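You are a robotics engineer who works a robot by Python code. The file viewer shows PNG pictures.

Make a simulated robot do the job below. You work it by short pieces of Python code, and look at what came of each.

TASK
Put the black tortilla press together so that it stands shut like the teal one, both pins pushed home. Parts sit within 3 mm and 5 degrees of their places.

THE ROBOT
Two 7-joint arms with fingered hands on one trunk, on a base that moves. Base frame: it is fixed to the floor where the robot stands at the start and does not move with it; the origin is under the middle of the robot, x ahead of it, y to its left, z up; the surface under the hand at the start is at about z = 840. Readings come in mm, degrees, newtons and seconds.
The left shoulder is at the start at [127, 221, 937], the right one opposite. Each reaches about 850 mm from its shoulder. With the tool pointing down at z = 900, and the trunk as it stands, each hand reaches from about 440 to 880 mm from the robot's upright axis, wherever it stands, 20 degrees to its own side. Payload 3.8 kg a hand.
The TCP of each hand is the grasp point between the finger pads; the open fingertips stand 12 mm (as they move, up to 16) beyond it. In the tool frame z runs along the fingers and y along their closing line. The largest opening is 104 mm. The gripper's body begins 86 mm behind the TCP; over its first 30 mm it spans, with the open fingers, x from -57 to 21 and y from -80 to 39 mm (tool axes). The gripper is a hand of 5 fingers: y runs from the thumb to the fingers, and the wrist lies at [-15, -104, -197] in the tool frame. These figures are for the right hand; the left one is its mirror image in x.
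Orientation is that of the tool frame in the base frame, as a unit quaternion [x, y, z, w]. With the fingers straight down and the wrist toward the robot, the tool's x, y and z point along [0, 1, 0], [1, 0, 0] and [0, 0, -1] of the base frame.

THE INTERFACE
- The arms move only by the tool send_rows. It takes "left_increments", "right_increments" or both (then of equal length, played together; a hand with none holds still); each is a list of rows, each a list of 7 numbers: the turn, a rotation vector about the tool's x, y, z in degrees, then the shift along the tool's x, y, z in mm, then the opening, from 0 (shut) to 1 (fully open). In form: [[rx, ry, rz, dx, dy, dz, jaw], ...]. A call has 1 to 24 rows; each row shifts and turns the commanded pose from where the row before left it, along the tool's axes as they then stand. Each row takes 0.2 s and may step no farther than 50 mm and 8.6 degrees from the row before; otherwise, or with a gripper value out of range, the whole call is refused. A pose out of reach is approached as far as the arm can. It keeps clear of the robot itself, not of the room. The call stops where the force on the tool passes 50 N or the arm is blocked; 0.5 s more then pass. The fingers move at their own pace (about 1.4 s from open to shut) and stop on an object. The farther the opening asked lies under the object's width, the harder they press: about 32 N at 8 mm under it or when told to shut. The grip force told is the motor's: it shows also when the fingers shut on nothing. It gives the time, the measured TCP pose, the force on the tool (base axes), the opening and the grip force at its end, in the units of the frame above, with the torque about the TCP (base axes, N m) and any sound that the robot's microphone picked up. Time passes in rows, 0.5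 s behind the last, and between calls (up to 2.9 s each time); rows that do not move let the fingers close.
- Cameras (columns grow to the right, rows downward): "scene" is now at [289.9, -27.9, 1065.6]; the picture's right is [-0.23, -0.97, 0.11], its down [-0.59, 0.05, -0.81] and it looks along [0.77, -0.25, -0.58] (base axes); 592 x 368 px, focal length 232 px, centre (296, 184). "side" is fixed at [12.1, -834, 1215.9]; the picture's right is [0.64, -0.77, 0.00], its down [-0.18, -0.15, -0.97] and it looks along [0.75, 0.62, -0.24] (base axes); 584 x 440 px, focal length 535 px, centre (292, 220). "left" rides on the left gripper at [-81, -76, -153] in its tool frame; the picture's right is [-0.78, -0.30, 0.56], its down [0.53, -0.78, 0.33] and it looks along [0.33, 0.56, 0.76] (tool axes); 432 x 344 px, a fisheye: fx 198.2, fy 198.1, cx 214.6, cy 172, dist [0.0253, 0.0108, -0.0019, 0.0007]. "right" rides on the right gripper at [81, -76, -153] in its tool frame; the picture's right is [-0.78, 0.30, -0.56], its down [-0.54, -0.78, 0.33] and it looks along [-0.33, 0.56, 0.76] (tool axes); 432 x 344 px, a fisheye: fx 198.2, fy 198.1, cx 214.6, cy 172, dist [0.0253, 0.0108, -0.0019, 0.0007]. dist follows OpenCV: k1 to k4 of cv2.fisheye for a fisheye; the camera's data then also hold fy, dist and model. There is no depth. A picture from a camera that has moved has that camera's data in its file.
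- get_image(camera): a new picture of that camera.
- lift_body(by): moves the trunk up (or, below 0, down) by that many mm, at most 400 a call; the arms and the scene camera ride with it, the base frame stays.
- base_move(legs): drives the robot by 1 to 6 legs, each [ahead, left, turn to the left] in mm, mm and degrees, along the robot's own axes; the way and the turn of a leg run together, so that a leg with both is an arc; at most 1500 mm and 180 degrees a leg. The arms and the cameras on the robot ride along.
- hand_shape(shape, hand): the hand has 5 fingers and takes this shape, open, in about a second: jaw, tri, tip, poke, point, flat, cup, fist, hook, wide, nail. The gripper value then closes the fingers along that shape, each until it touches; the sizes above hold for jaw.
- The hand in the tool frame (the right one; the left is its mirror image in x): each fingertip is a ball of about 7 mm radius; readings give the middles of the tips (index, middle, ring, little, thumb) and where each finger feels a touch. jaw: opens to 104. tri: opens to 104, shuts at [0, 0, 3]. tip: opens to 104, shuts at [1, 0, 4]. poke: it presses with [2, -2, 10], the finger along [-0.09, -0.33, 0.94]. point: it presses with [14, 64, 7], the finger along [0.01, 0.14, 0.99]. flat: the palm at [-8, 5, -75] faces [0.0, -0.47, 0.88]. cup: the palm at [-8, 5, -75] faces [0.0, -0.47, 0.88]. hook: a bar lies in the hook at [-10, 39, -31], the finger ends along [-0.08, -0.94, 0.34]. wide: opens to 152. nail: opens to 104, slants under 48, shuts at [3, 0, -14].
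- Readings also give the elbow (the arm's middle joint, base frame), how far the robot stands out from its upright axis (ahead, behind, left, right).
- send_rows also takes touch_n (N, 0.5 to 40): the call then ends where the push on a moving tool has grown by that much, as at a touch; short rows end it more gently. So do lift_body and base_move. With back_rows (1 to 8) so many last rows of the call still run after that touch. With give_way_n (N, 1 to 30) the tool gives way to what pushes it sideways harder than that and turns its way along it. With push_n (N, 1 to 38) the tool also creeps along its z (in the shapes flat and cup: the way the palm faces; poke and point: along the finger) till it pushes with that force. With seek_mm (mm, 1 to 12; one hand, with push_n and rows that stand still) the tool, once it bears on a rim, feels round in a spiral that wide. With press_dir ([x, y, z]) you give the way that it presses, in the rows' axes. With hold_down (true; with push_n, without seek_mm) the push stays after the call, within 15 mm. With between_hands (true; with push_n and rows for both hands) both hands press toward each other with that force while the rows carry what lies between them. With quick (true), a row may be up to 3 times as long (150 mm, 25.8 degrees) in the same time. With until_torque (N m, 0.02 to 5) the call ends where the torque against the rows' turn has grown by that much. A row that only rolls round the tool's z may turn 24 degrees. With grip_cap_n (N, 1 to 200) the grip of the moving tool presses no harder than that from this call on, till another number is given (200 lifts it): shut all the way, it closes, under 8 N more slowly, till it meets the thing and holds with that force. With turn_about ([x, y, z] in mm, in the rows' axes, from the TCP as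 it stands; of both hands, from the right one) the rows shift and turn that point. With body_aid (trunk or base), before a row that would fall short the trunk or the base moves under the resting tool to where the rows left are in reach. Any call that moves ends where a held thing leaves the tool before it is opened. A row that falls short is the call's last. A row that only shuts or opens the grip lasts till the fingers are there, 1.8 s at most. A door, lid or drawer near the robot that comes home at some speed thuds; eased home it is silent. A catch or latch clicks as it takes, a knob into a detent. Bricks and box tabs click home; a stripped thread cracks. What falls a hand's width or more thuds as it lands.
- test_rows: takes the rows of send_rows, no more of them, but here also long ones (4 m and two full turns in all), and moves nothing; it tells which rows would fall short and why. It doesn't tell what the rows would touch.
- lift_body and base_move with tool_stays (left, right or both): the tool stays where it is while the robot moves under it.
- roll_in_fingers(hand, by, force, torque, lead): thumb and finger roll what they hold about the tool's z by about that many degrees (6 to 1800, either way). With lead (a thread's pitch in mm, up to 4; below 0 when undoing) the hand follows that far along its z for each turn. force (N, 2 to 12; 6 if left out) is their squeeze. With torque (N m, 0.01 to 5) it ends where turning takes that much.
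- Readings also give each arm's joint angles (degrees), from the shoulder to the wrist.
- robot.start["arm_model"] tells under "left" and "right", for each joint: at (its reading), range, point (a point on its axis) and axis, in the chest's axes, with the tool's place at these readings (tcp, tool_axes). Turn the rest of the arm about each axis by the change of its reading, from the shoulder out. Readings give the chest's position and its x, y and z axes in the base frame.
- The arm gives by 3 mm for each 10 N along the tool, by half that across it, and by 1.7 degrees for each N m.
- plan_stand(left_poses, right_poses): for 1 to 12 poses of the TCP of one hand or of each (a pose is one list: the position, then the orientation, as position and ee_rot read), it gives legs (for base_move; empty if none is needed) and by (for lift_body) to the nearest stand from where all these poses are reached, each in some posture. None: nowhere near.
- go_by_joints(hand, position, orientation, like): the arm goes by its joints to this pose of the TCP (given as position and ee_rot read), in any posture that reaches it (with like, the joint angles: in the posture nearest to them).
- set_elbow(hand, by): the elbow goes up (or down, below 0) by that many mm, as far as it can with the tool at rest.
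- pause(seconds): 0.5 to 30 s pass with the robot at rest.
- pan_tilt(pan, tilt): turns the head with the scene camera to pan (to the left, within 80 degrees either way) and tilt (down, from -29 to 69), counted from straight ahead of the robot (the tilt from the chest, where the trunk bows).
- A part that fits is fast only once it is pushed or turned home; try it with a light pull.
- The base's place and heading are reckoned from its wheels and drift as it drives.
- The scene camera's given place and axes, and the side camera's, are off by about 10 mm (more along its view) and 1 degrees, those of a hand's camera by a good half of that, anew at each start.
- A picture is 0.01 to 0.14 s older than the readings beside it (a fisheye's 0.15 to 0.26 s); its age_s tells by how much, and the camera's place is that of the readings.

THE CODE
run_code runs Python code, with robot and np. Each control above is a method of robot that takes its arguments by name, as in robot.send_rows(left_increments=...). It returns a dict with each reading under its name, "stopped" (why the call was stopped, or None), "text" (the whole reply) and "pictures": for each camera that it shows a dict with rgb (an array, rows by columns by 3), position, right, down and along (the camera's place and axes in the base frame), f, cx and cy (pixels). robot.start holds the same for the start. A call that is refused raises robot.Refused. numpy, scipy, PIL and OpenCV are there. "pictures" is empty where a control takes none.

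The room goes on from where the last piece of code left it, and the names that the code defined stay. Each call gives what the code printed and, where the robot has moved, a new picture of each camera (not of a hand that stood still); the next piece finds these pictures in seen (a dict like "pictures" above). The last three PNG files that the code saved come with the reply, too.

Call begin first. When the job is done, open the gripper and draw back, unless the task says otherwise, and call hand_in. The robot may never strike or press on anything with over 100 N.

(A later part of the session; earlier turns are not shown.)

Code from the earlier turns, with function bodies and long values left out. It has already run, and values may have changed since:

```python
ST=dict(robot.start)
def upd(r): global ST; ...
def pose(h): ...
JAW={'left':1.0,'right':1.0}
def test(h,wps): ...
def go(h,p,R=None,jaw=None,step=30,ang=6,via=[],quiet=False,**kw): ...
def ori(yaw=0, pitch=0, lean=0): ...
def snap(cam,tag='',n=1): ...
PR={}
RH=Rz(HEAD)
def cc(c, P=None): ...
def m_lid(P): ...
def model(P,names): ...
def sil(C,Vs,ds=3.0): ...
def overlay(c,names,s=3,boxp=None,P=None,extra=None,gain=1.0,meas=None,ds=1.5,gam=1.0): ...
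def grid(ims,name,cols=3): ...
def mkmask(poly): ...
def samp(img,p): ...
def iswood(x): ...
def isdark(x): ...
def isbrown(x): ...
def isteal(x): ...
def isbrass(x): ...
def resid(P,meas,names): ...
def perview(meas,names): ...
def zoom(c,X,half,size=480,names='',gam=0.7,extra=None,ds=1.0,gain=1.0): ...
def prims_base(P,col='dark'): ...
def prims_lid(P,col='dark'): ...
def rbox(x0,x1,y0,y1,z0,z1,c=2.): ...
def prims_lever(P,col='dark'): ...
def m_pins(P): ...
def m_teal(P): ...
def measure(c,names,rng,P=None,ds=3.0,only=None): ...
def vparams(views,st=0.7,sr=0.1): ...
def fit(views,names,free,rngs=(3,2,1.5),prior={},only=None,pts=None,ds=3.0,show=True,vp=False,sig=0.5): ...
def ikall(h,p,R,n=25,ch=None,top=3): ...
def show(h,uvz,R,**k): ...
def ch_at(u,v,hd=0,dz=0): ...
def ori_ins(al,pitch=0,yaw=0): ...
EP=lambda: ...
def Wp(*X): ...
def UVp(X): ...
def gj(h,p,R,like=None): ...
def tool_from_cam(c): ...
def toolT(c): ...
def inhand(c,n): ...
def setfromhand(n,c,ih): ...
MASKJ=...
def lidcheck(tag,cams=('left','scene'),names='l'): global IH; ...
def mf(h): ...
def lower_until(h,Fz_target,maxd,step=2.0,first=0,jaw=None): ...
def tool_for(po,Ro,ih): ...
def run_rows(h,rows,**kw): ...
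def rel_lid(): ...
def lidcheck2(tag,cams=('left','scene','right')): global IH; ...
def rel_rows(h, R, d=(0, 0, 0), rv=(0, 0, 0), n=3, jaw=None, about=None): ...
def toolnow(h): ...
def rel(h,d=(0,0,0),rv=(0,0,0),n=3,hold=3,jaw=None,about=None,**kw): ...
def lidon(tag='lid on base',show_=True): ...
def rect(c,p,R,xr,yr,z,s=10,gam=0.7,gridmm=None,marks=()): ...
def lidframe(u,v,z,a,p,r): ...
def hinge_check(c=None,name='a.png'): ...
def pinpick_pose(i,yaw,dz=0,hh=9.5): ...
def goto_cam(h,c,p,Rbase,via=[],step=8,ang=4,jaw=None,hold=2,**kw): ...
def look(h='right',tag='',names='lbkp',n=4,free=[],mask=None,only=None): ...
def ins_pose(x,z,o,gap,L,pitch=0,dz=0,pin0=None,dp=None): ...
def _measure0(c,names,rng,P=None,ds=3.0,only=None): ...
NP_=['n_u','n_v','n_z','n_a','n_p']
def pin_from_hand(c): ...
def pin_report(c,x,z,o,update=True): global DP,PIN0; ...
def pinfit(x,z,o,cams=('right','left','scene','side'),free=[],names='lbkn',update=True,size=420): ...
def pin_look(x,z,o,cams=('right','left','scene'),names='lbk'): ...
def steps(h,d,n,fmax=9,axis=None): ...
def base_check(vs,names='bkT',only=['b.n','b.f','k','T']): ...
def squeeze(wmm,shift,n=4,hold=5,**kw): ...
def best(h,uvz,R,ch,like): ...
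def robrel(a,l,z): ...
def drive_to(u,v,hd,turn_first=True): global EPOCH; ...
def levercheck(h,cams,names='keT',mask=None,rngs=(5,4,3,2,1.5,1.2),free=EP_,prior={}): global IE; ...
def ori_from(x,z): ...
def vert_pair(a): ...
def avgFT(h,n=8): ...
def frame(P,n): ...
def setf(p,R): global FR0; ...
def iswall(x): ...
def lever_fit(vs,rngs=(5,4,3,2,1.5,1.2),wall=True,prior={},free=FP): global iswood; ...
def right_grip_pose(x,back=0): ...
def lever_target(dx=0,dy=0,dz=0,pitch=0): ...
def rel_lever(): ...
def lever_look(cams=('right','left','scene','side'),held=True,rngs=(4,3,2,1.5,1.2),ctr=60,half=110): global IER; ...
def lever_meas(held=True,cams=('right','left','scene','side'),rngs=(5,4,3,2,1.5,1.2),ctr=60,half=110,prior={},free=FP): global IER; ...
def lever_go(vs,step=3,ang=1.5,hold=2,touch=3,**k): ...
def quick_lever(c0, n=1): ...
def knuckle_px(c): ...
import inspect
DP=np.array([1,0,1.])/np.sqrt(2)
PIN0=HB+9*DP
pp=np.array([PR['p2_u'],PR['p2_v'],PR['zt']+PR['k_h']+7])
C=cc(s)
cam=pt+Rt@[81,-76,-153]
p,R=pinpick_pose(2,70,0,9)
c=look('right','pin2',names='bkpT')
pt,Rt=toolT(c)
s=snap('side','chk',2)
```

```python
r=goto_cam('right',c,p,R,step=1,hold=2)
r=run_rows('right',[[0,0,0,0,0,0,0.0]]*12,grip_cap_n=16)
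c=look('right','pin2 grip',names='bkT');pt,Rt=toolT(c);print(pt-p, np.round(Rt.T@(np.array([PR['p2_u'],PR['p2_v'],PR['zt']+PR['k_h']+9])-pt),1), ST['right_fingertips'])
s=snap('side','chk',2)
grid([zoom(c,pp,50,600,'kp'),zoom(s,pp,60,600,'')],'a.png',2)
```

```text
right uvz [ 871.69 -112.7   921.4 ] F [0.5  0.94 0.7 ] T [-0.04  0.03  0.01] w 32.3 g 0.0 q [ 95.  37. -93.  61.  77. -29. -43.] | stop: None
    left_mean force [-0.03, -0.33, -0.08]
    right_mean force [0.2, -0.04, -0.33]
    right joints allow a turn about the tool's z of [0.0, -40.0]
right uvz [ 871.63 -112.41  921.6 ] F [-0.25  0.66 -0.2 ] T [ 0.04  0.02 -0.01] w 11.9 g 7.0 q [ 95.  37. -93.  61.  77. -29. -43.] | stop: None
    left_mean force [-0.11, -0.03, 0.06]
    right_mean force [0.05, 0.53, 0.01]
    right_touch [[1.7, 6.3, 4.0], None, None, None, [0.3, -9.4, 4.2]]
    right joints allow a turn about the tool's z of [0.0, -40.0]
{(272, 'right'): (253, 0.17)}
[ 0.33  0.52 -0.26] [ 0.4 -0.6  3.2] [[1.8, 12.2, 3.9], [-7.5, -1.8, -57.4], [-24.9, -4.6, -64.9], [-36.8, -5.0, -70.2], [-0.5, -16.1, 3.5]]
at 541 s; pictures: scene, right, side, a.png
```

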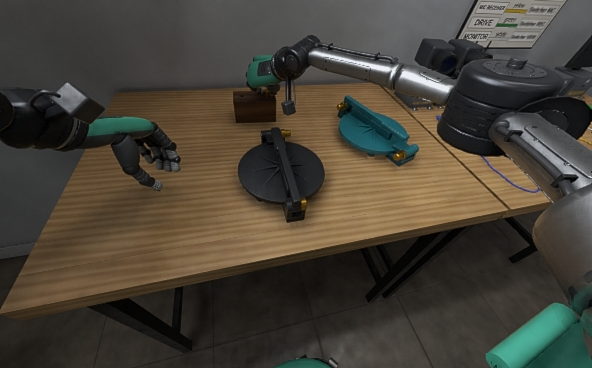

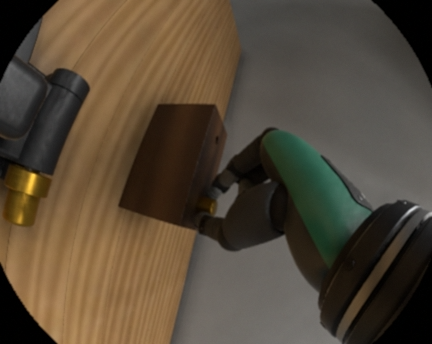

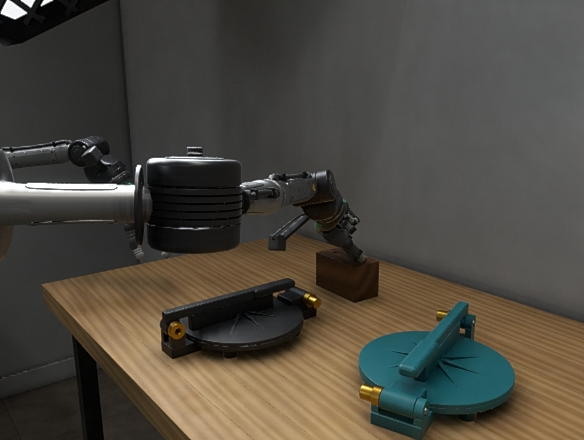

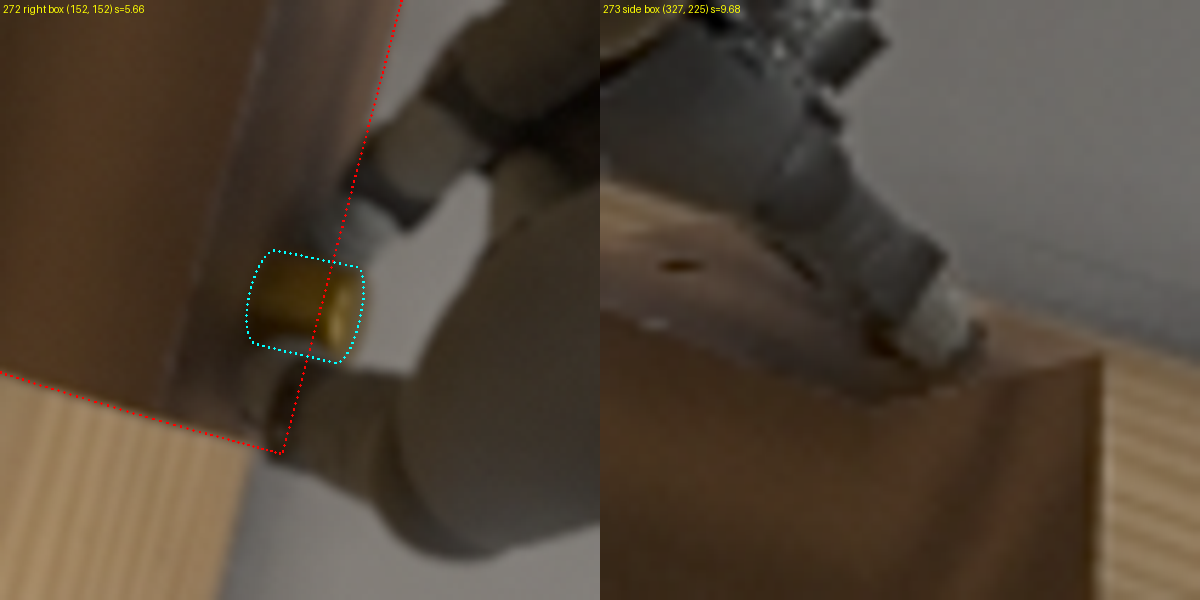

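```python
for i in range(3):
    r=run_rows('right',[[0,0,0,0,0,0,0.0]]*6,grip_cap_n=16)
    if r['right_gripper_force']>14.5:break
if r['right_gripper_force']>14:
    r=rel('right',[0,0,12.],n=4,hold=2,touch_n=5)
    r=rel('right',[0,0,58.],n=10,hold=3,touch_n=5)
c=look('right','pin2 lifted',names='bkT');pt,Rt=toolT(c)
s=snap('side','chk',2)
grid([zoom(c,pt+Rt@(PIN0+15*DP),50,600,''),zoom(s,pt,70,600,'')],'a.png',2)
```

```text
right uvz [ 871.63 -112.41  921.6 ] F [-0.17  1.19  0.5 ] T [ 0.03  0.02 -0.01] w 11.9 g 7.0 q [ 95.  37. -93.  61.  77. -29. -43.] | stop: None
    left_mean force [-0.08, 0.03, 0.23]
    right_mean force [0.0, 0.83, 0.16]
    right_touch [[1.2, 7.3, 4.8], None, None, None, [-0.3, -10.4, 4.4]]
    right joints allow a turn about the tool's z of [0.0, -40.0]
right uvz [ 871.63 -112.41  921.6 ] F [-0.14  0.17 -0.5 ] T [ 0.    0.03 -0.02] w 11.9 g 7.4 q [ 95.  37. -93.  61.  77. -29. -43.] | stop: None
    left_mean force [-0.07, 0.11, 0.0]
    right_mean force [-0.12, 0.95, -0.05]
    right_touch [[0.8, 7.3, 3.8], None, None, None, [-0.1, -10.1, 5.2]]
    right joints allow a turn about the tool's z of [0.0, -40.0]
right uvz [ 871.69 -112.7   921.6 ] F [-0.03  1.02  0.  ] T [0.02 0.01 0.03] w 12.3 g 6.9 q [ 95.  37. -93.  61.  77. -29. -43.] | stop: None
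    left_mean force [-0.06, 0.17, 0.04]
    right_mean force [-0.17, 0.59, 0.05]
    right_touch [[1.1, 8.0, 4.3], None, None, None, [0.1, -9.6, 3.3]]
    right joints allow a turn about the tool's z of [0.0, -40.0]
{(274, 'right'): (251, 0.18)}
at 545 s; pictures: scene, side, a.png
```

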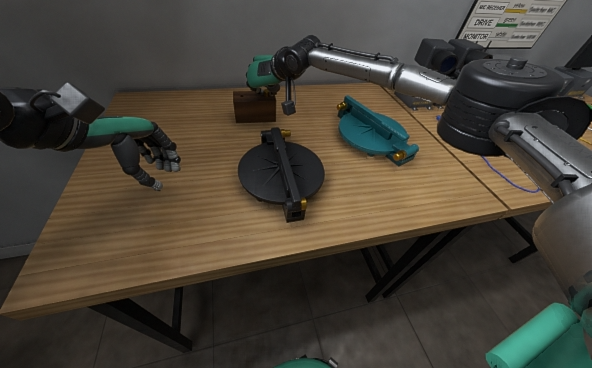

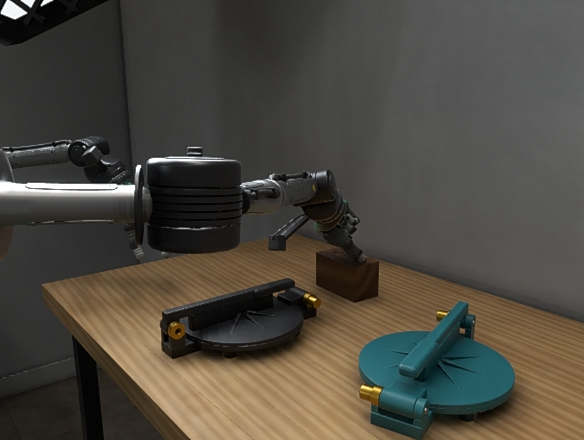

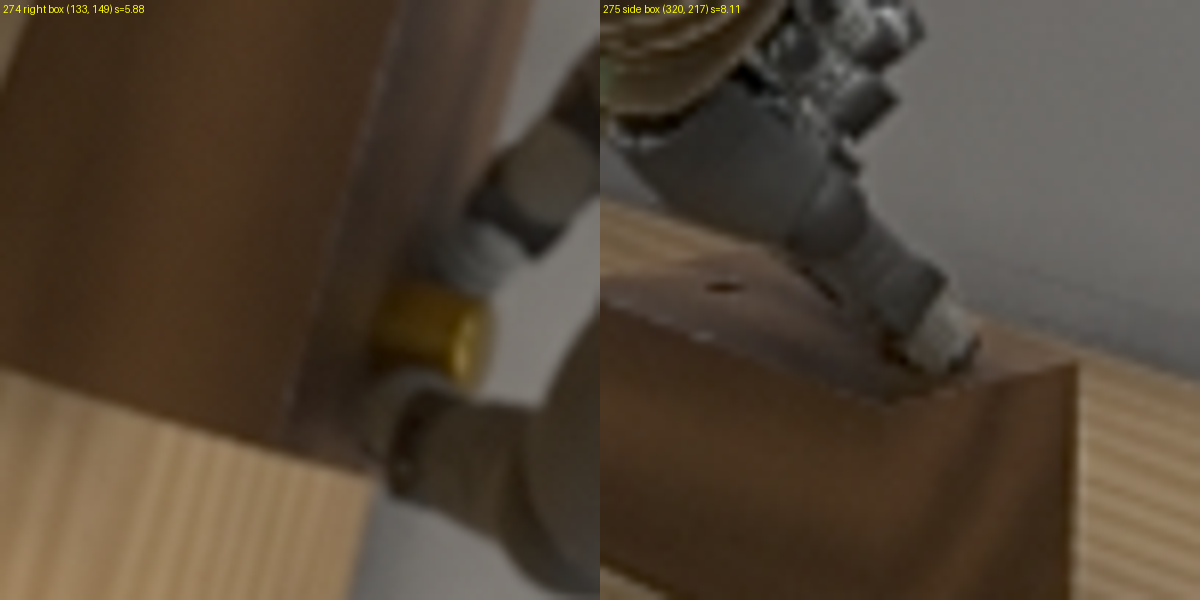

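```python
r=run_rows('right',[[0,0,0,0,0,0,0.26]]*5)
Rt=toolnow('right')[1]
r=run_rows('right',[[0,0,0,0,-0.5,0.5,0.26]]+[[0,0,0,0,0,0,0.26]]*2)
r=run_rows('right',[[0,0,0,0,0,0,0.0]]*12,grip_cap_n=16)
print(r['text'])
c=look('right','pin2 grip',names='bkT');pt,Rt=toolT(c);print(pt-p, np.round(Rt.T@(np.array([PR['p2_u'],PR['p2_v'],PR['zt']+PR['k_h']+9])-pt),1), ST['right_fingertips'])
s=snap('side','chk',2)
grid([zoom(c,pp,50,600,'kp'),zoom(s,pp,60,600,'')],'a.png',2)
```

```text
right uvz [ 871.67 -112.6   921.5 ] F [-0.86  0.62  0.1 ] T [ 0.01  0.01 -0.01] w 27.0 g 0.0 q [ 95.  37. -93.  61.  77. -29. -43.] | stop: None
    left_mean force [0.24, -0.08, -0.01]
    right_mean force [0.0, -0.08, 0.16]
    right joints allow a turn about the tool's z of [0.0, -40.0]
right uvz [ 872.47 -115.6   920.7 ] F [ 0.6  -0.37  0.6 ] T [-0.04  0.02  0.  ] w 29.2 g 0.1 q [ 95.  37. -93.  61.  77. -29. -43.] | stop: None
    left_mean force [0.09, -0.16, 0.05]
    right_mean force [-0.13, -0.19, 0.37]
    right_touch [None, None, None, None, [5.0, -25.3, 12.5]]
    right joints allow a turn about the tool's z of [0.0, -40.0]
right uvz [ 872.47 -115.6   920.6 ] F [0.27 0.16 0.6 ] T [ 0.01 -0.02 -0.01] w 14.3 g 13.7 q [ 95.  37. -93.  61.  77. -29. -43.] | stop: None
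    left_mean force [0.0, 0.01, 0.07]
    right_mean force [0.12, -0.14, 0.51]
    right_touch [[1.0, 10.3, 2.7], None, None, None, [-0.2, -8.8, 2.7]]
    right joints allow a turn about the tool's z of [0.0, -40.0]
t: 550.7
left_position: [573.0, -17.4, 931.2]
left_ee_rot: [0.89, 0.437, -0.115, 0.058]
left_contact_force: [0.2, -0.1, 1.2]
left_mean force: [0.0, 0.01, 0.07]
left_torque: [0.01, -0.01, 0.01]
left_width: 30.2
left_gripper_force: 0.0
left_shape: jaw
left_fingertips: [[-6.0, 21.9, 4.0], [11.3, 22.1, 3.8], [27.0, 22.7, 1.3], [41.7, 25.9, -11.8], [0.0, -24.0, 2.9]]
left_joint angles: [86.0, 46.8, -76.3, 107.0, 79.0, -57.0, 29.2]
left_elbow: [346.9, 368.5, 1083.8]
right_position: [824.1, -308.9, 920.6]
right_ee_rot: [0.259, 0.888, -0.109, 0.365]
right_contact_force: [0.3, 0.1, 0.6]
right_mean force: [0.12, -0.14, 0.51]
right_torque: [0.01, -0.02, -0.01]
right_width: 14.3
right_gripper_force: 13.7
right_shape: tip
right_fingertips: [[0.3, 13.9, 3.4], [-8.1, -2.6, -57.4], [-24.3, -4.9, -66.1], [-37.3, -4.9, -69.4], [-0.5, -13.3, 3.2]]
right_touch: [[1.0, 10.3, 2.7], -, -, -, [-0.2, -8.8, 2.7]]
right_joint angles: [95.1, 37.1, -93.1, 61.2, 77.2, -29.2, -43.4]
right_elbow: [345.9, -418.8, 1110.3]
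right joints allow a turn about the tool's z of: [0.0, -40.0]
trunk travel left (down, up): [-209.0, 247.0]
robot x, y, heading: [58.0, -32.1, -2.4]
stands out: [798.0, 364.0, 486.0, 438.0]
chest position: [73.3, -34.7, 1136.0]
chest axes: [[0.9862, -0.0408, -0.1604], [0.0414, 0.9991, 0.0], [0.1602, -0.0066, 0.9871]]
head pan, tilt: [-25.0, 40.0]
{(276, 'right'): (252, 0.14)}
[ 0.11 -0.76 -0.54] [0.4 0.7 2.9] [[0.3, 13.9, 3.4], [-8.1, -2.6, -57.4], [-24.3, -4.9, -66.1], [-37.3, -4.9, -69.4], [-0.5, -13.3, 3.2]]
at 551 s; pictures: scene, side, a.png
```

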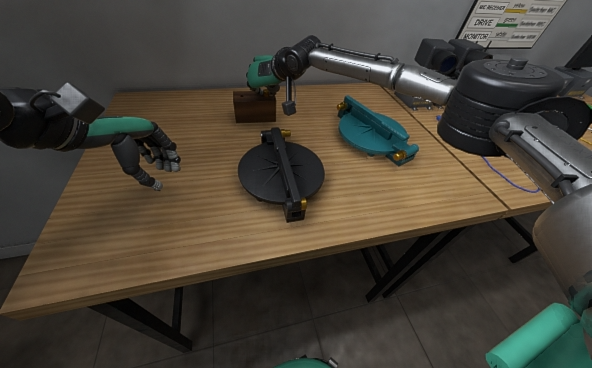

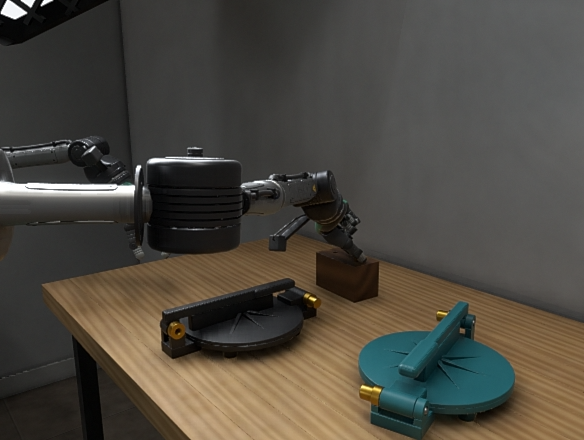

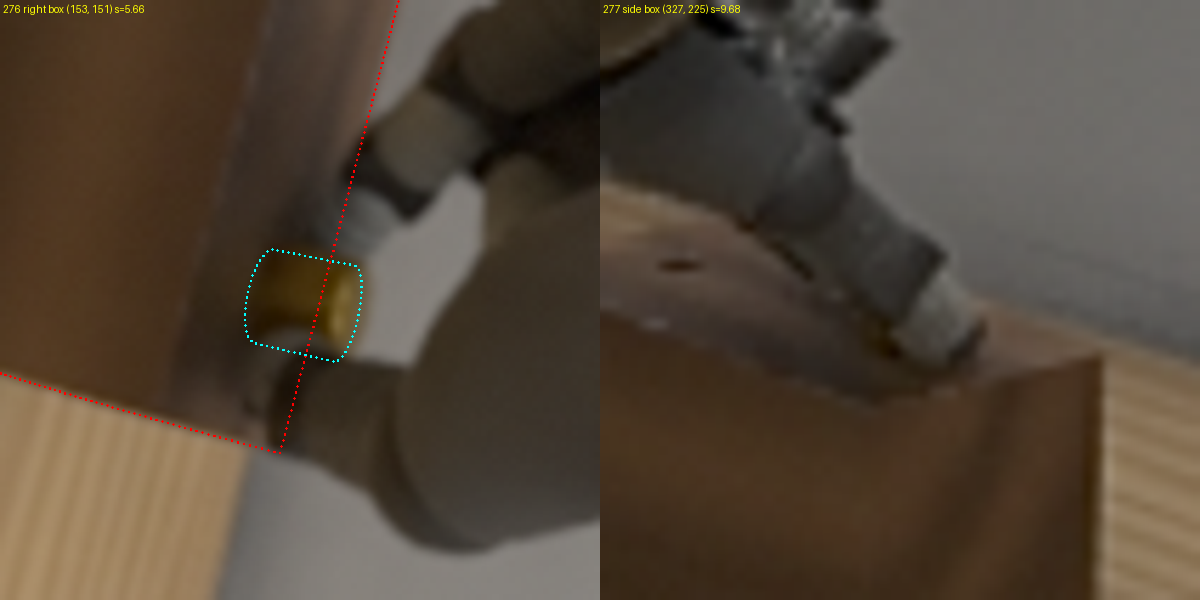

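```python
r=rel('right',[0,0,12.],n=4,hold=2,touch_n=5)
if not r['stopped']: r=rel('right',[0,0,68.],n=11,hold=3,touch_n=5)
c=look('right','pin2 lifted',names='bkT');pt,Rt=toolT(c)
s=snap('side','chk',2)
grid([zoom(c,pt+Rt@(PIN0+15*DP),50,600,''),zoom(s,pt,70,600,'')],'a.png',2)
```

```text
right uvz [ 873.15 -115.44  934.  ] F [-0.17 -0.14 -1.4 ] T [ 0.03 -0.   -0.02] w 14.3 g 16.2 q [ 96.  37. -93.  62.  77. -31. -44.] | stop: None
    left_mean force [0.1, -0.23, 0.43]
    right_mean force [0.09, -0.23, -0.55]
    right_touch [[2.1, 9.5, 4.1], None, None, None, [0.2, -6.9, 3.2]]
    right joints allow a turn about the tool's z of [0.0, -40.0]
right uvz [ 873.26 -115.93 1000.6 ] F [ 0.75 -0.13 -1.  ] T [0.   0.   0.01] w 15.3 g 15.9 q [102.  38. -91.  62.  81. -38. -46.] | stop: None
    left_mean force [0.02, 0.01, -0.28]
    right_mean force [0.15, -0.09, -0.5]
    right_touch [[2.9, 10.8, 2.8], None, None, None, [2.1, -6.3, 2.7]]
    right joints allow a turn about the tool's z of [10.0, -40.0]
{(278, 'right'): (239, 0.1)}
at 556 s; pictures: scene, right, side, a.png
```

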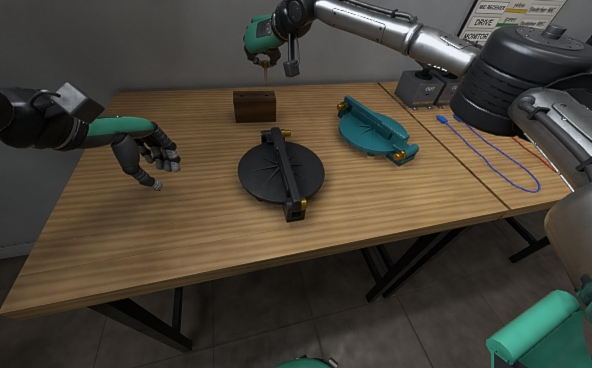

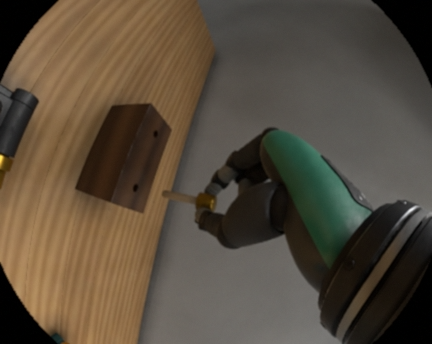

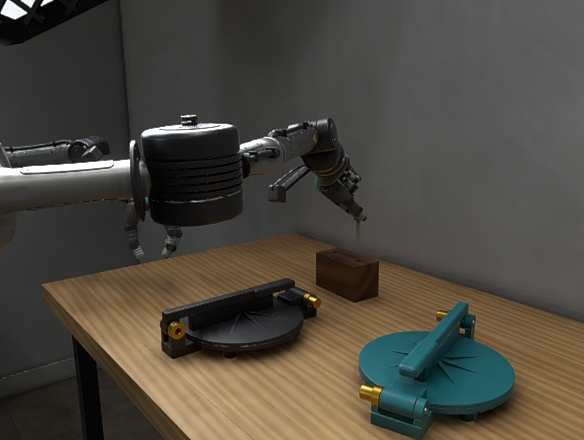

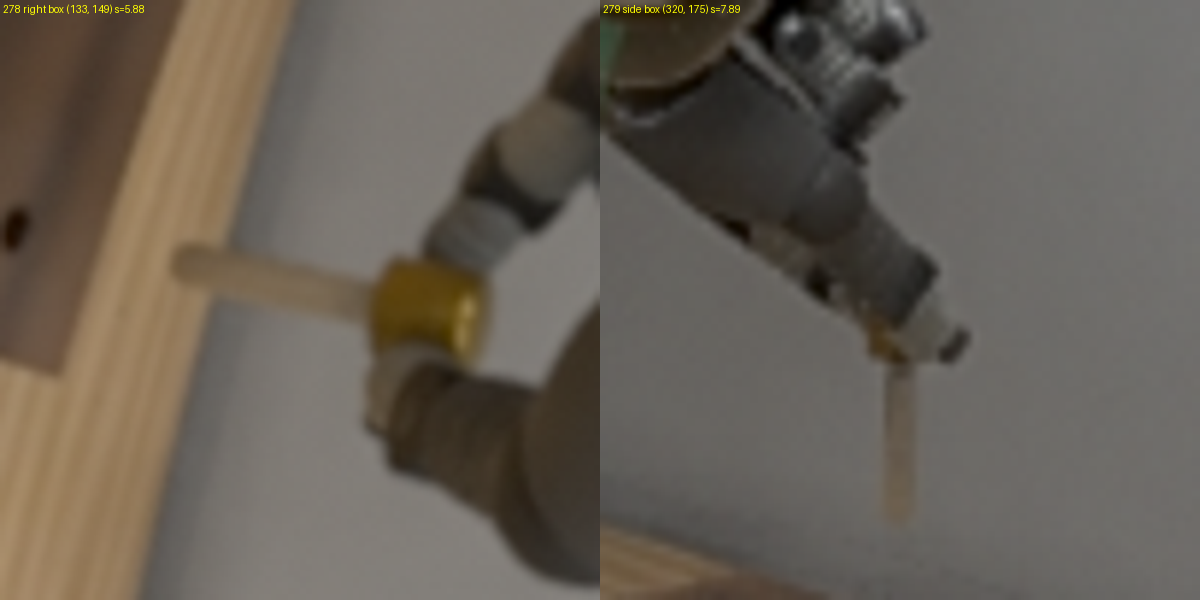

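```python
pI,RI=ins_pose(-122,41.3,19,5,39,0)
pS=np.array([493,-125,880.]);RS=ori(91.8,-4)
for st in ((63,-19,10.7),(-20,-19,10.7),(-60,-19,10.7),(-60,-19,0),(0,-126,0),(-50,-100,0),(-60,-60,10.7),(-90,-40,10.7),(-60,20,10.7)):
    ch=ch_at(*st)
    print(st,'\n   ins',best('right',pI,RI,ch,[80,45,-65,90,70,-30,30]),'\n   sq ',best('right',pS,RS,ch,[100,60,-94,95,119,-63,-57]),'\n   L  ',best('left',(500,90,920),ori(-25,0,-15),ch,[86,47,-76,107,79,-57,29]))
```

```text
(63, -19, 10.7) 
   ins ('e0 m6', [39.0, 114.0, -61.0, 138.0, 66.0, 1.0, 75.0], [180.0, -504.0, 1208.0]) 
   sq  ('e0 m21', [83.0, 75.0, -78.0, 123.0, 104.0, -62.0, -39.0], [312.0, -477.0, 1092.0]) 
   L   ('e0 m22', [82.0, 52.0, -73.0, 122.0, 72.0, -60.0, 40.0], [234.0, 452.0, 1062.0])
(-20, -19, 10.7) 
   ins ('e0 m21', [53.0, 97.0, -64.0, 123.0, 99.0, -15.0, 40.0], [136.0, -514.0, 1132.0]) 
   sq  ('e0 m41', [83.0, 64.0, -75.0, 103.0, 106.0, -68.0, -47.0], [273.0, -443.0, 1078.0]) 
   L   ('e0 m42', [84.0, 40.0, -72.0, 102.0, 76.0, -60.0, 29.0], [196.0, 416.0, 1057.0])
(-60, -19, 10.7) 
   ins ('e0 m29', [53.0, 90.0, -61.0, 115.0, 101.0, -20.0, 37.0], [121.0, -508.0, 1106.0]) 
   sq  ('e0 m44', [83.0, 57.0, -73.0, 92.0, 106.0, -71.0, -52.0], [254.0, -421.0, 1072.0]) 
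   L   ('e0 m53', [84.0, 34.0, -71.0, 91.0, 78.0, -61.0, 23.0], [176.0, 394.0, 1056.0])
(-60, -19, 0) 
   ins ('e0 m37', [58.0, 69.0, -58.0, 107.0, 89.0, -32.0, 40.0], [105.0, -504.0, 1041.0]) 
   sq  ('e0 m40', [85.0, 38.0, -73.0, 80.0, 104.0, -75.0, -55.0], [239.0, -400.0, 1061.0]) 
   L   ('e0 m41', [82.0, 52.0, -69.0, 103.0, 78.0, -59.0, 29.0], [193.0, 415.0, 1064.0])
(0, -126, 0) 
   ins ('e0 m21', [55.0, 63.0, -60.0, 123.0, 53.0, -37.0, 77.0], [180.0, -596.0, 1017.0]) 
   sq  ('e0 m47', [86.0, 32.0, -78.0, 92.0, 97.0, -68.0, -36.0], [315.0, -479.0, 1059.0]) 
   L   ('e0 m30', [76.0, 75.0, -65.0, 114.0, 90.0, -55.0, 16.0], [156.0, 370.0, 1087.0])
(-50, -100, 0) 
   ins ('e0 m32', [60.0, 60.0, -61.0, 112.0, 66.0, -35.0, 64.0], [146.0, -563.0, 1020.0]) 
   sq  ('e0 m43', [86.0, 29.0, -75.0, 80.0, 100.0, -72.0, -46.0], [271.0, -439.0, 1058.0]) 
   L   ('e0 m40', [79.0, 64.0, -66.0, 104.0, 87.0, -58.0, 17.0], [157.0, 370.0, 1071.0])
(-60, -60, 10.7) 
   ins ('e0 m27', [54.0, 84.0, -60.0, 117.0, 81.0, -22.0, 57.0], [139.0, -542.0, 1088.0]) 
   sq  ('e0 m45', [84.0, 52.0, -74.0, 91.0, 104.0, -70.0, -47.0], [271.0, -440.0, 1068.0]) 
   L   ('e0 m53', [84.0, 39.0, -69.0, 91.0, 81.0, -61.0, 17.0], [160.0, 371.0, 1056.0])
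(-90, -40, 10.7) 
   ins ('e0 m35', [55.0, 82.0, -58.0, 109.0, 93.0, -25.0, 44.0], [119.0, -517.0, 1079.0]) 
   sq  ('e0 m42', [84.0, 50.0, -72.0, 83.0, 105.0, -73.0, -53.0], [247.0, -411.0, 1066.0]) 
   L   ('e0 m54', [85.0, 32.0, -69.0, 82.0, 81.0, -61.0, 15.0], [155.0, 363.0, 1056.0])
(-60, 20, 10.7) 
   ins ('e0 m33', [59.0, 94.0, -68.0, 111.0, 120.0, -21.0, 17.0], [107.0, -473.0, 1118.0]) 
   sq  ('e0 m42', [82.0, 62.0, -72.0, 92.0, 109.0, -73.0, -56.0], [238.0, -399.0, 1076.0]) 
   L   ('e0 m52', [85.0, 29.0, -72.0, 91.0, 75.0, -61.0, 28.0], [192.0, 412.0, 1056.0])
at 556 s; pictures: none, as the robot has not moved
```

```python
r=rel('right',[0,0,25.],n=3,hold=1)
r=drive_to(-60,-19,10.7)
views=[snap(k,'relocate',3) for k in ('scene','left','right')]
views[1]['mask']=MASKJ
m=fit(views,'bklT',EP(),(8,5,3,1.5),vp=True);perview(m,'bklT')
grid([overlay(v,'bklT',2 if v['cam']!='scene' else 1.6) for v in views],'a.png',2)
print(UVp(pose('right')[0]),UVp(pose('left')[0]),ST['right_width'],ST['right_gripper_force'])
```

```text
right uvz [ 873.48 -114.65 1024.2 ] F [-0.62  0.47  0.  ] T [ 0.02 -0.04  0.05] w 15.3 g 16.0 q [106.  38. -89.  62.  82. -41. -47.] | stop: None
    right_touch [[2.6, 9.9, 2.8], None, None, None, [2.3, -7.5, 3.1]]
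    right joints allow a turn about the tool's z of [150.0, -40.0]
stop None [-62.81 -21.36   0.  ] 10.5 ['right_touch']
n 583 mad 0.208
ep5_x=-3.35(0.53)  ep5_y=-2.00(0.53)  ep5_a=-0.11(0.07)
{(280, 'scene'): (178, 0.2), (281, 'left'): (167, 0.22), (282, 'right'): (238, 0.22)}
[ 749.02 -117.81 1025.8 ] [438.22 108.46 931.6 ] 14.9 16.3
at 559 s; pictures: scene, right, left, side, a.png
```

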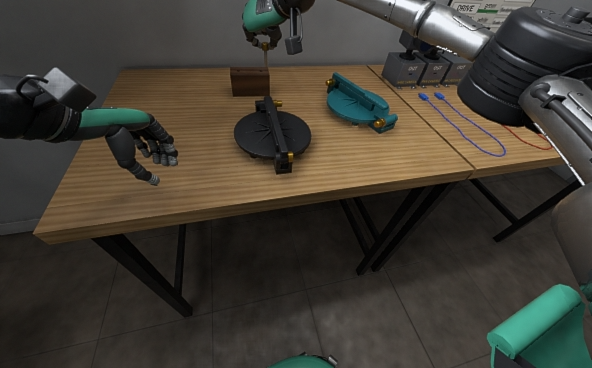

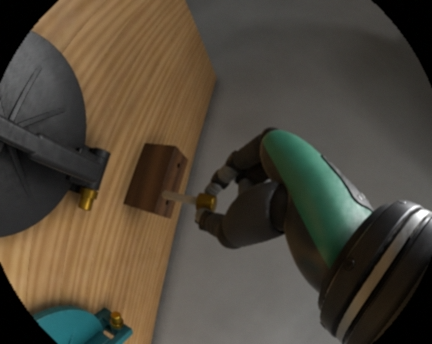

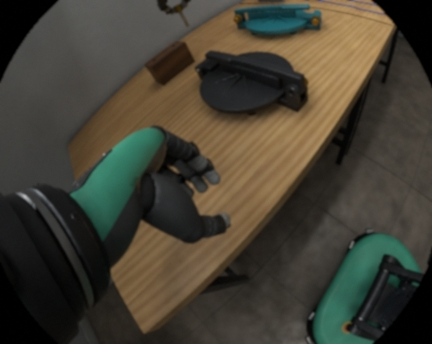

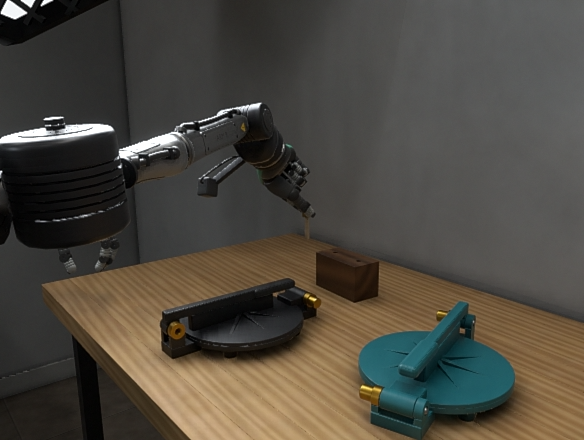

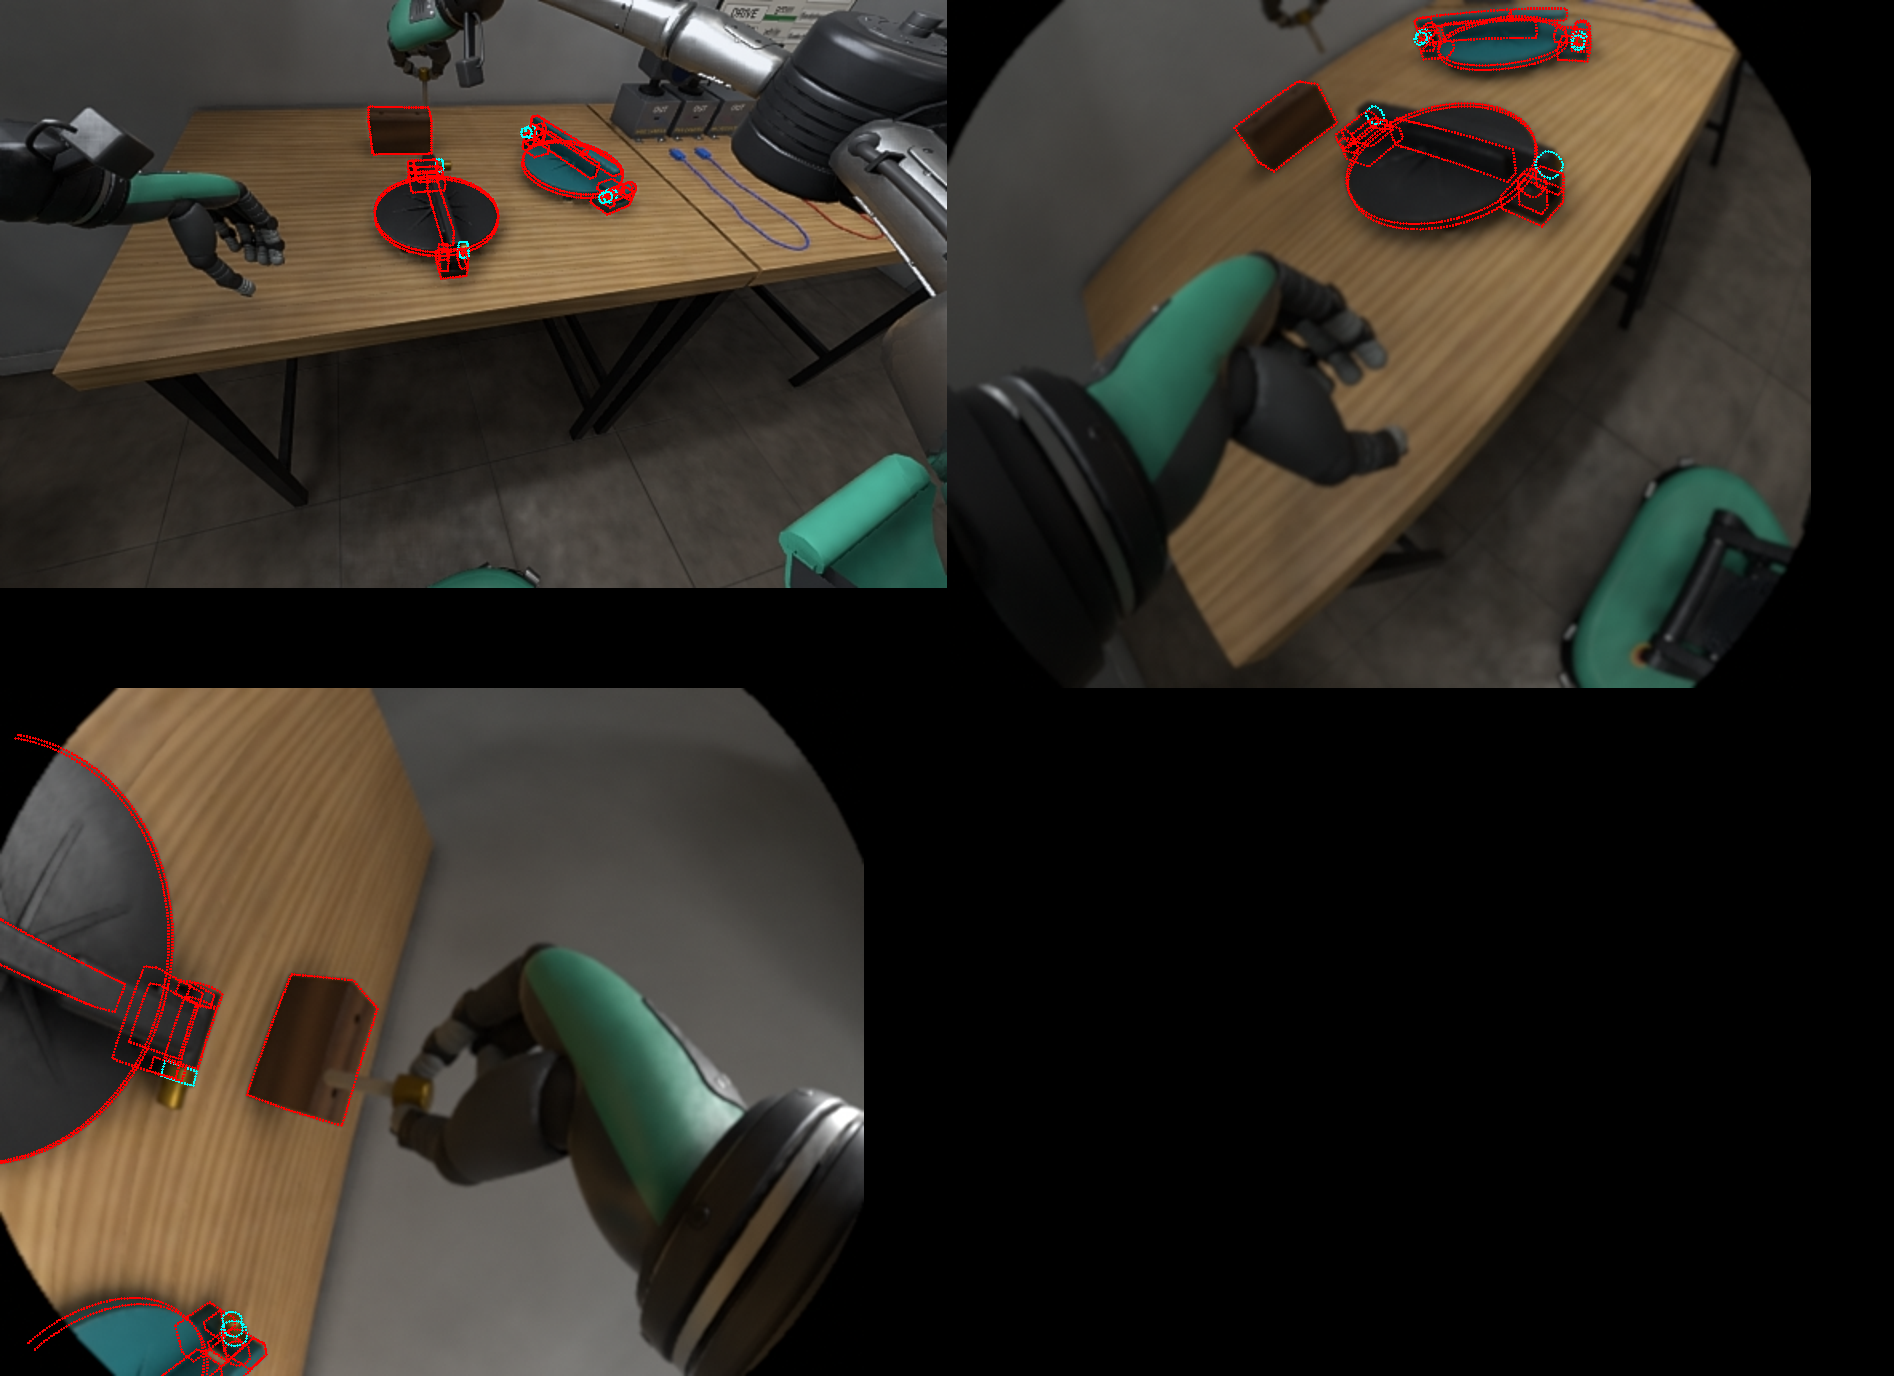

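```python
print('scene cam',cc(views[0])['position'])
pin_ctr=np.array([493,-155,882.])
for uvz,R in (((500,30,925),ori(0,50,0)),((520,40,915),ori(-10,45,0)),((520,50,915),ori(-15,40,0)),((530,60,910),ori(-20,45,10))):
    Rt=RH.T@R;cam=np.array(uvz)+Rt@[-81,-76,-153];wr=np.array(uvz)+Rt@[15,-104,-197]
    d=Rt.T@(pin_ctr-cam);dd=np.array([[-0.78,-0.30,0.56],[0.53,-0.78,0.33],[0.33,0.56,0.76]])@d
    th=np.arctan2(np.hypot(dd[0],dd[1]),dd[2]);px=198*th*dd[:2]/np.hypot(dd[0],dd[1])+[214,172]
    print(uvz,'cam',cam.round(),'wrist',wr.round(),'dist',np.linalg.norm(d).round(),'px',px.round())
    print('  ',test('left',[(Wp(np.array(uvz,float)),R)])[:200].split('\n')[0]);print('  ',best('left',uvz,R,ch_at(-63,-21,10.5),ST['left_joint angles']))
pI,RI=ins_pose(-122,41.3,19,25,39,0)
wps=[(Wp(np.array([600,-210,1010.])),ori(35,0,0)),(Wp(pI+[0,-10,90]),RI),(Wp(pI),RI)]
print(test('right',wps))
```

```text
scene cam [ 113.34  -28.03 1227.71]
(500, 30, 925) cam [334. -51. 965.] wrist [282.  45. 972.] dist 207.0 px [400. 142.]
   every row is in reach
   ('e0 m31', [55.0, 24.0, -72.0, 113.0, -31.0, -69.0, 76.0], [136.0, 336.0, 925.0])
(520, 40, 915) cam [346. -12. 969.] wrist [313.  92. 981.] dist 223.0 px [394. 124.]
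   every row is in reach
   ('e0 m33', [59.0, 31.0, -70.0, 111.0, -17.0, -54.0, 73.0], [134.0, 367.0, 948.0])
(520, 50, 915) cam [348.  12. 983.] wrist [325. 118. 999.] dist 244.0 px [385. 116.]
   every row is in reach
   ('e0 m32', [63.0, 35.0, -70.0, 112.0, -4.0, -49.0, 67.0], [135.0, 386.0, 969.0])
(530, 60, 910) cam [347.  32. 950.] wrist [331. 136. 977.] dist 246.0 px [371.  79.]
   every row is in reach
   ('e0 m34', [59.0, 36.0, -68.0, 110.0, -12.0, -39.0, 60.0], [122.0, 390.0, 960.0])
every row is in reach
right fingertips at the last pose, as now bent (base frame): [[451.0, -315.0, 884.0], [424.0, -363.0, 919.0], [417.0, -379.0, 914.0], [415.0, -390.0, 908.0], [425.0, -311.0, 884.0]]
at 559 s; pictures: scene, side
```

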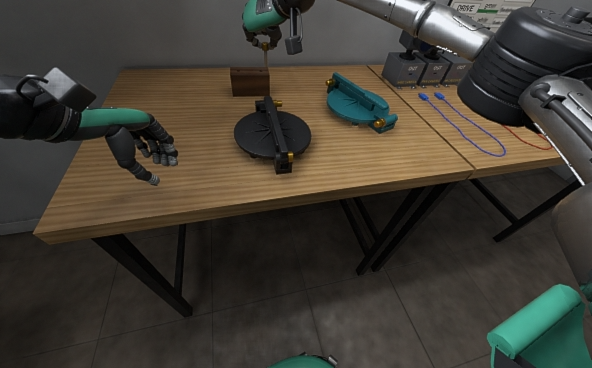

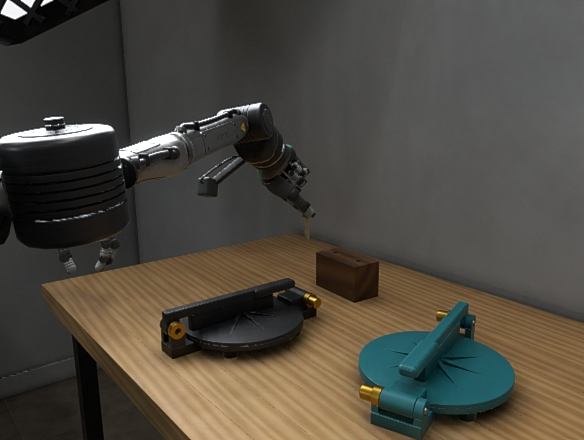

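```python
RL=ori(0,50,0)
print(test('left',[(Wp(np.array([490,-5,930.])),RL)]))
go('left',Wp(np.array([490,-5,930.])),RL,step=15,ang=4,touch_n=6)
print('L elbow',UVp(ST['left_elbow']))
go('right',wps[1][0],RI,via=[wps[0]],step=15,ang=4)
print('R elbow',UVp(ST['right_elbow']))
```

```text
every row is in reach
left fingertips at the last pose, as now bent (base frame): [[494.0, -124.0, 944.0], [498.0, -107.0, 944.0], [500.0, -91.0, 947.0], [496.0, -75.0, 957.0], [466.0, -111.0, 909.0]]
left uvz [492.33  -4.05 931.2 ] F [-0.2  -0.46  0.4 ] T [-0.01 -0.01  0.  ] w 30.2 g 0.0 q [ 70.  21. -88. 112. -25. -79.  87.] | stop: None
    right_touch [[4.0, 10.0, 3.8], None, None, None, [2.5, -6.4, 2.1]]
    left joints allow a turn about the tool's z of [120.0, -90.0]
   err [-0.8  -0.85  1.2 ] 0.29
L elbow [185.75 329.51 982.1 ]
right uvz [ 498.88 -220.02  975.6 ] F [-0.08 -0.53  0.2 ] T [ 0.04 -0.03  0.03] w 14.9 g 16.4 q [ 94.  95. -87. 115. 108. -34.  35.] | stop: None
    right_touch [[3.1, 10.0, 3.2], None, None, None, [1.9, -7.1, 2.9]]
    right joints allow a turn about the tool's z of [160.0, -10.0]
   err [1.22 0.35 0.97] 0.21
R elbow [  95.76 -516.79 1120.  ]
at 571 s; pictures: scene, right, left, side
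```

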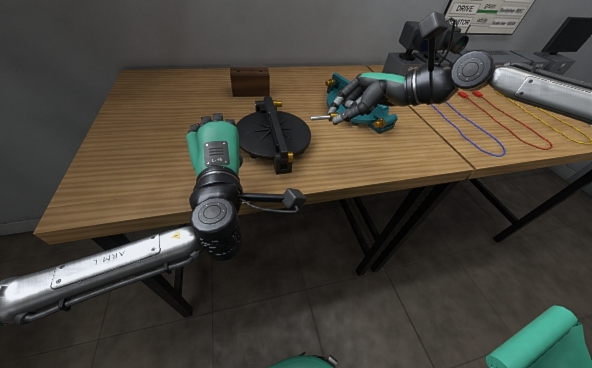

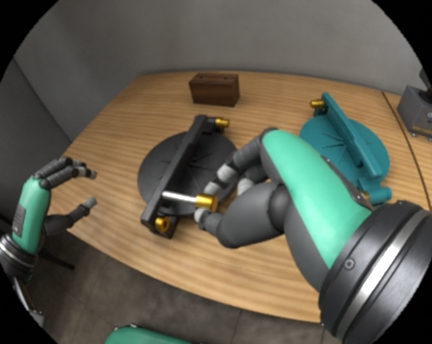

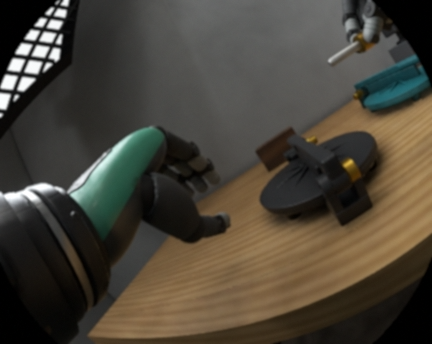

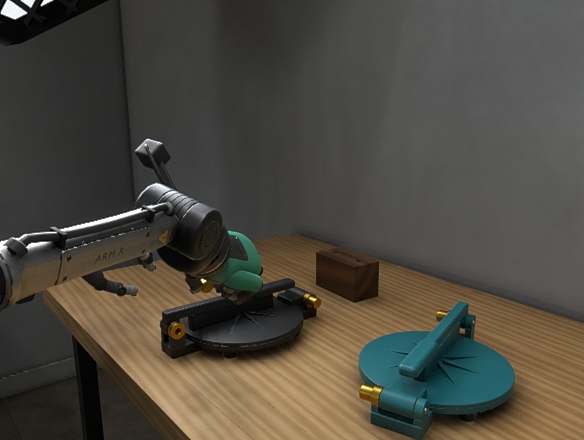

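```python
c=look('right','pre',names='lbkT')
p,R=ins_pose(-122,41.3,19,15,39,0,dz=2)
r=goto_cam('right',c,p,R,step=8,hold=3,touch_n=4)
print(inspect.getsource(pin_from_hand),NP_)
def pinfit2(x=-122,z=41.3,o=19,free=[],update=True,size=520,half=45,cams=('right','left','scene')):
    vs=[snap(k,'pin',4) for k in cams]
    for v in vs:
        if v['cam']=='left':v['mask']=MASKJ
    m=fit([v for v in vs if v['cam']!='side'],'lbkTf',[],(3,2,1.5),ds=1.5,vp=True,show=False);perview(m,'lbkTf')
    pin_from_hand(vs[0])
    meas=fit(vs,'n',NP_+free,(4,3,2,1.5,1.2),ds=1.0);perview(meas,'n');pin_report(vs[0],x,z,o,update)
    p,R=frame(PR,'n');ctr=p+R[:,0]*PR['nL']*0.8
    grid([zoom(v,ctr,half,size,'nbf') for v in vs]+[zoom(v,ctr,half,size,'') for v in vs],'a.png',len(vs));return vs
vs=pinfit2(free=['nL'])
```

```text
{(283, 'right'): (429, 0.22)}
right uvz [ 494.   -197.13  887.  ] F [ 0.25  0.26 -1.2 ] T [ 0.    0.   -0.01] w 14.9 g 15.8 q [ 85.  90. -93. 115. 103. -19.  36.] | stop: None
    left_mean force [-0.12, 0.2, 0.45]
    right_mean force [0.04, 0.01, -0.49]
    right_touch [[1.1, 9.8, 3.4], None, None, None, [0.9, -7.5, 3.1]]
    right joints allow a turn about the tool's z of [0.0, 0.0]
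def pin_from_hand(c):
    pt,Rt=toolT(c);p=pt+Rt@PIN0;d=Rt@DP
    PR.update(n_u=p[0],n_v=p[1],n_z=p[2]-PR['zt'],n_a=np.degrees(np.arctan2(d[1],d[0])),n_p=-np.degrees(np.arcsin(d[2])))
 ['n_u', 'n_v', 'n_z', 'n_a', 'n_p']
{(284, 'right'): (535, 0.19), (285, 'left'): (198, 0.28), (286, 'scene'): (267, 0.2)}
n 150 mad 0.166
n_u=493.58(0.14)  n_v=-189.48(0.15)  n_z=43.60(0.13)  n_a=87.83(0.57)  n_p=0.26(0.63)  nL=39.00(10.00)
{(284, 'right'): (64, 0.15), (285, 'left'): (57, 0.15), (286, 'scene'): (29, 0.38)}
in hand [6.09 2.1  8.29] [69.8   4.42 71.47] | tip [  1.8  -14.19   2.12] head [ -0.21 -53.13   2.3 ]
at 575 s; pictures: scene, right, side, a.png
```

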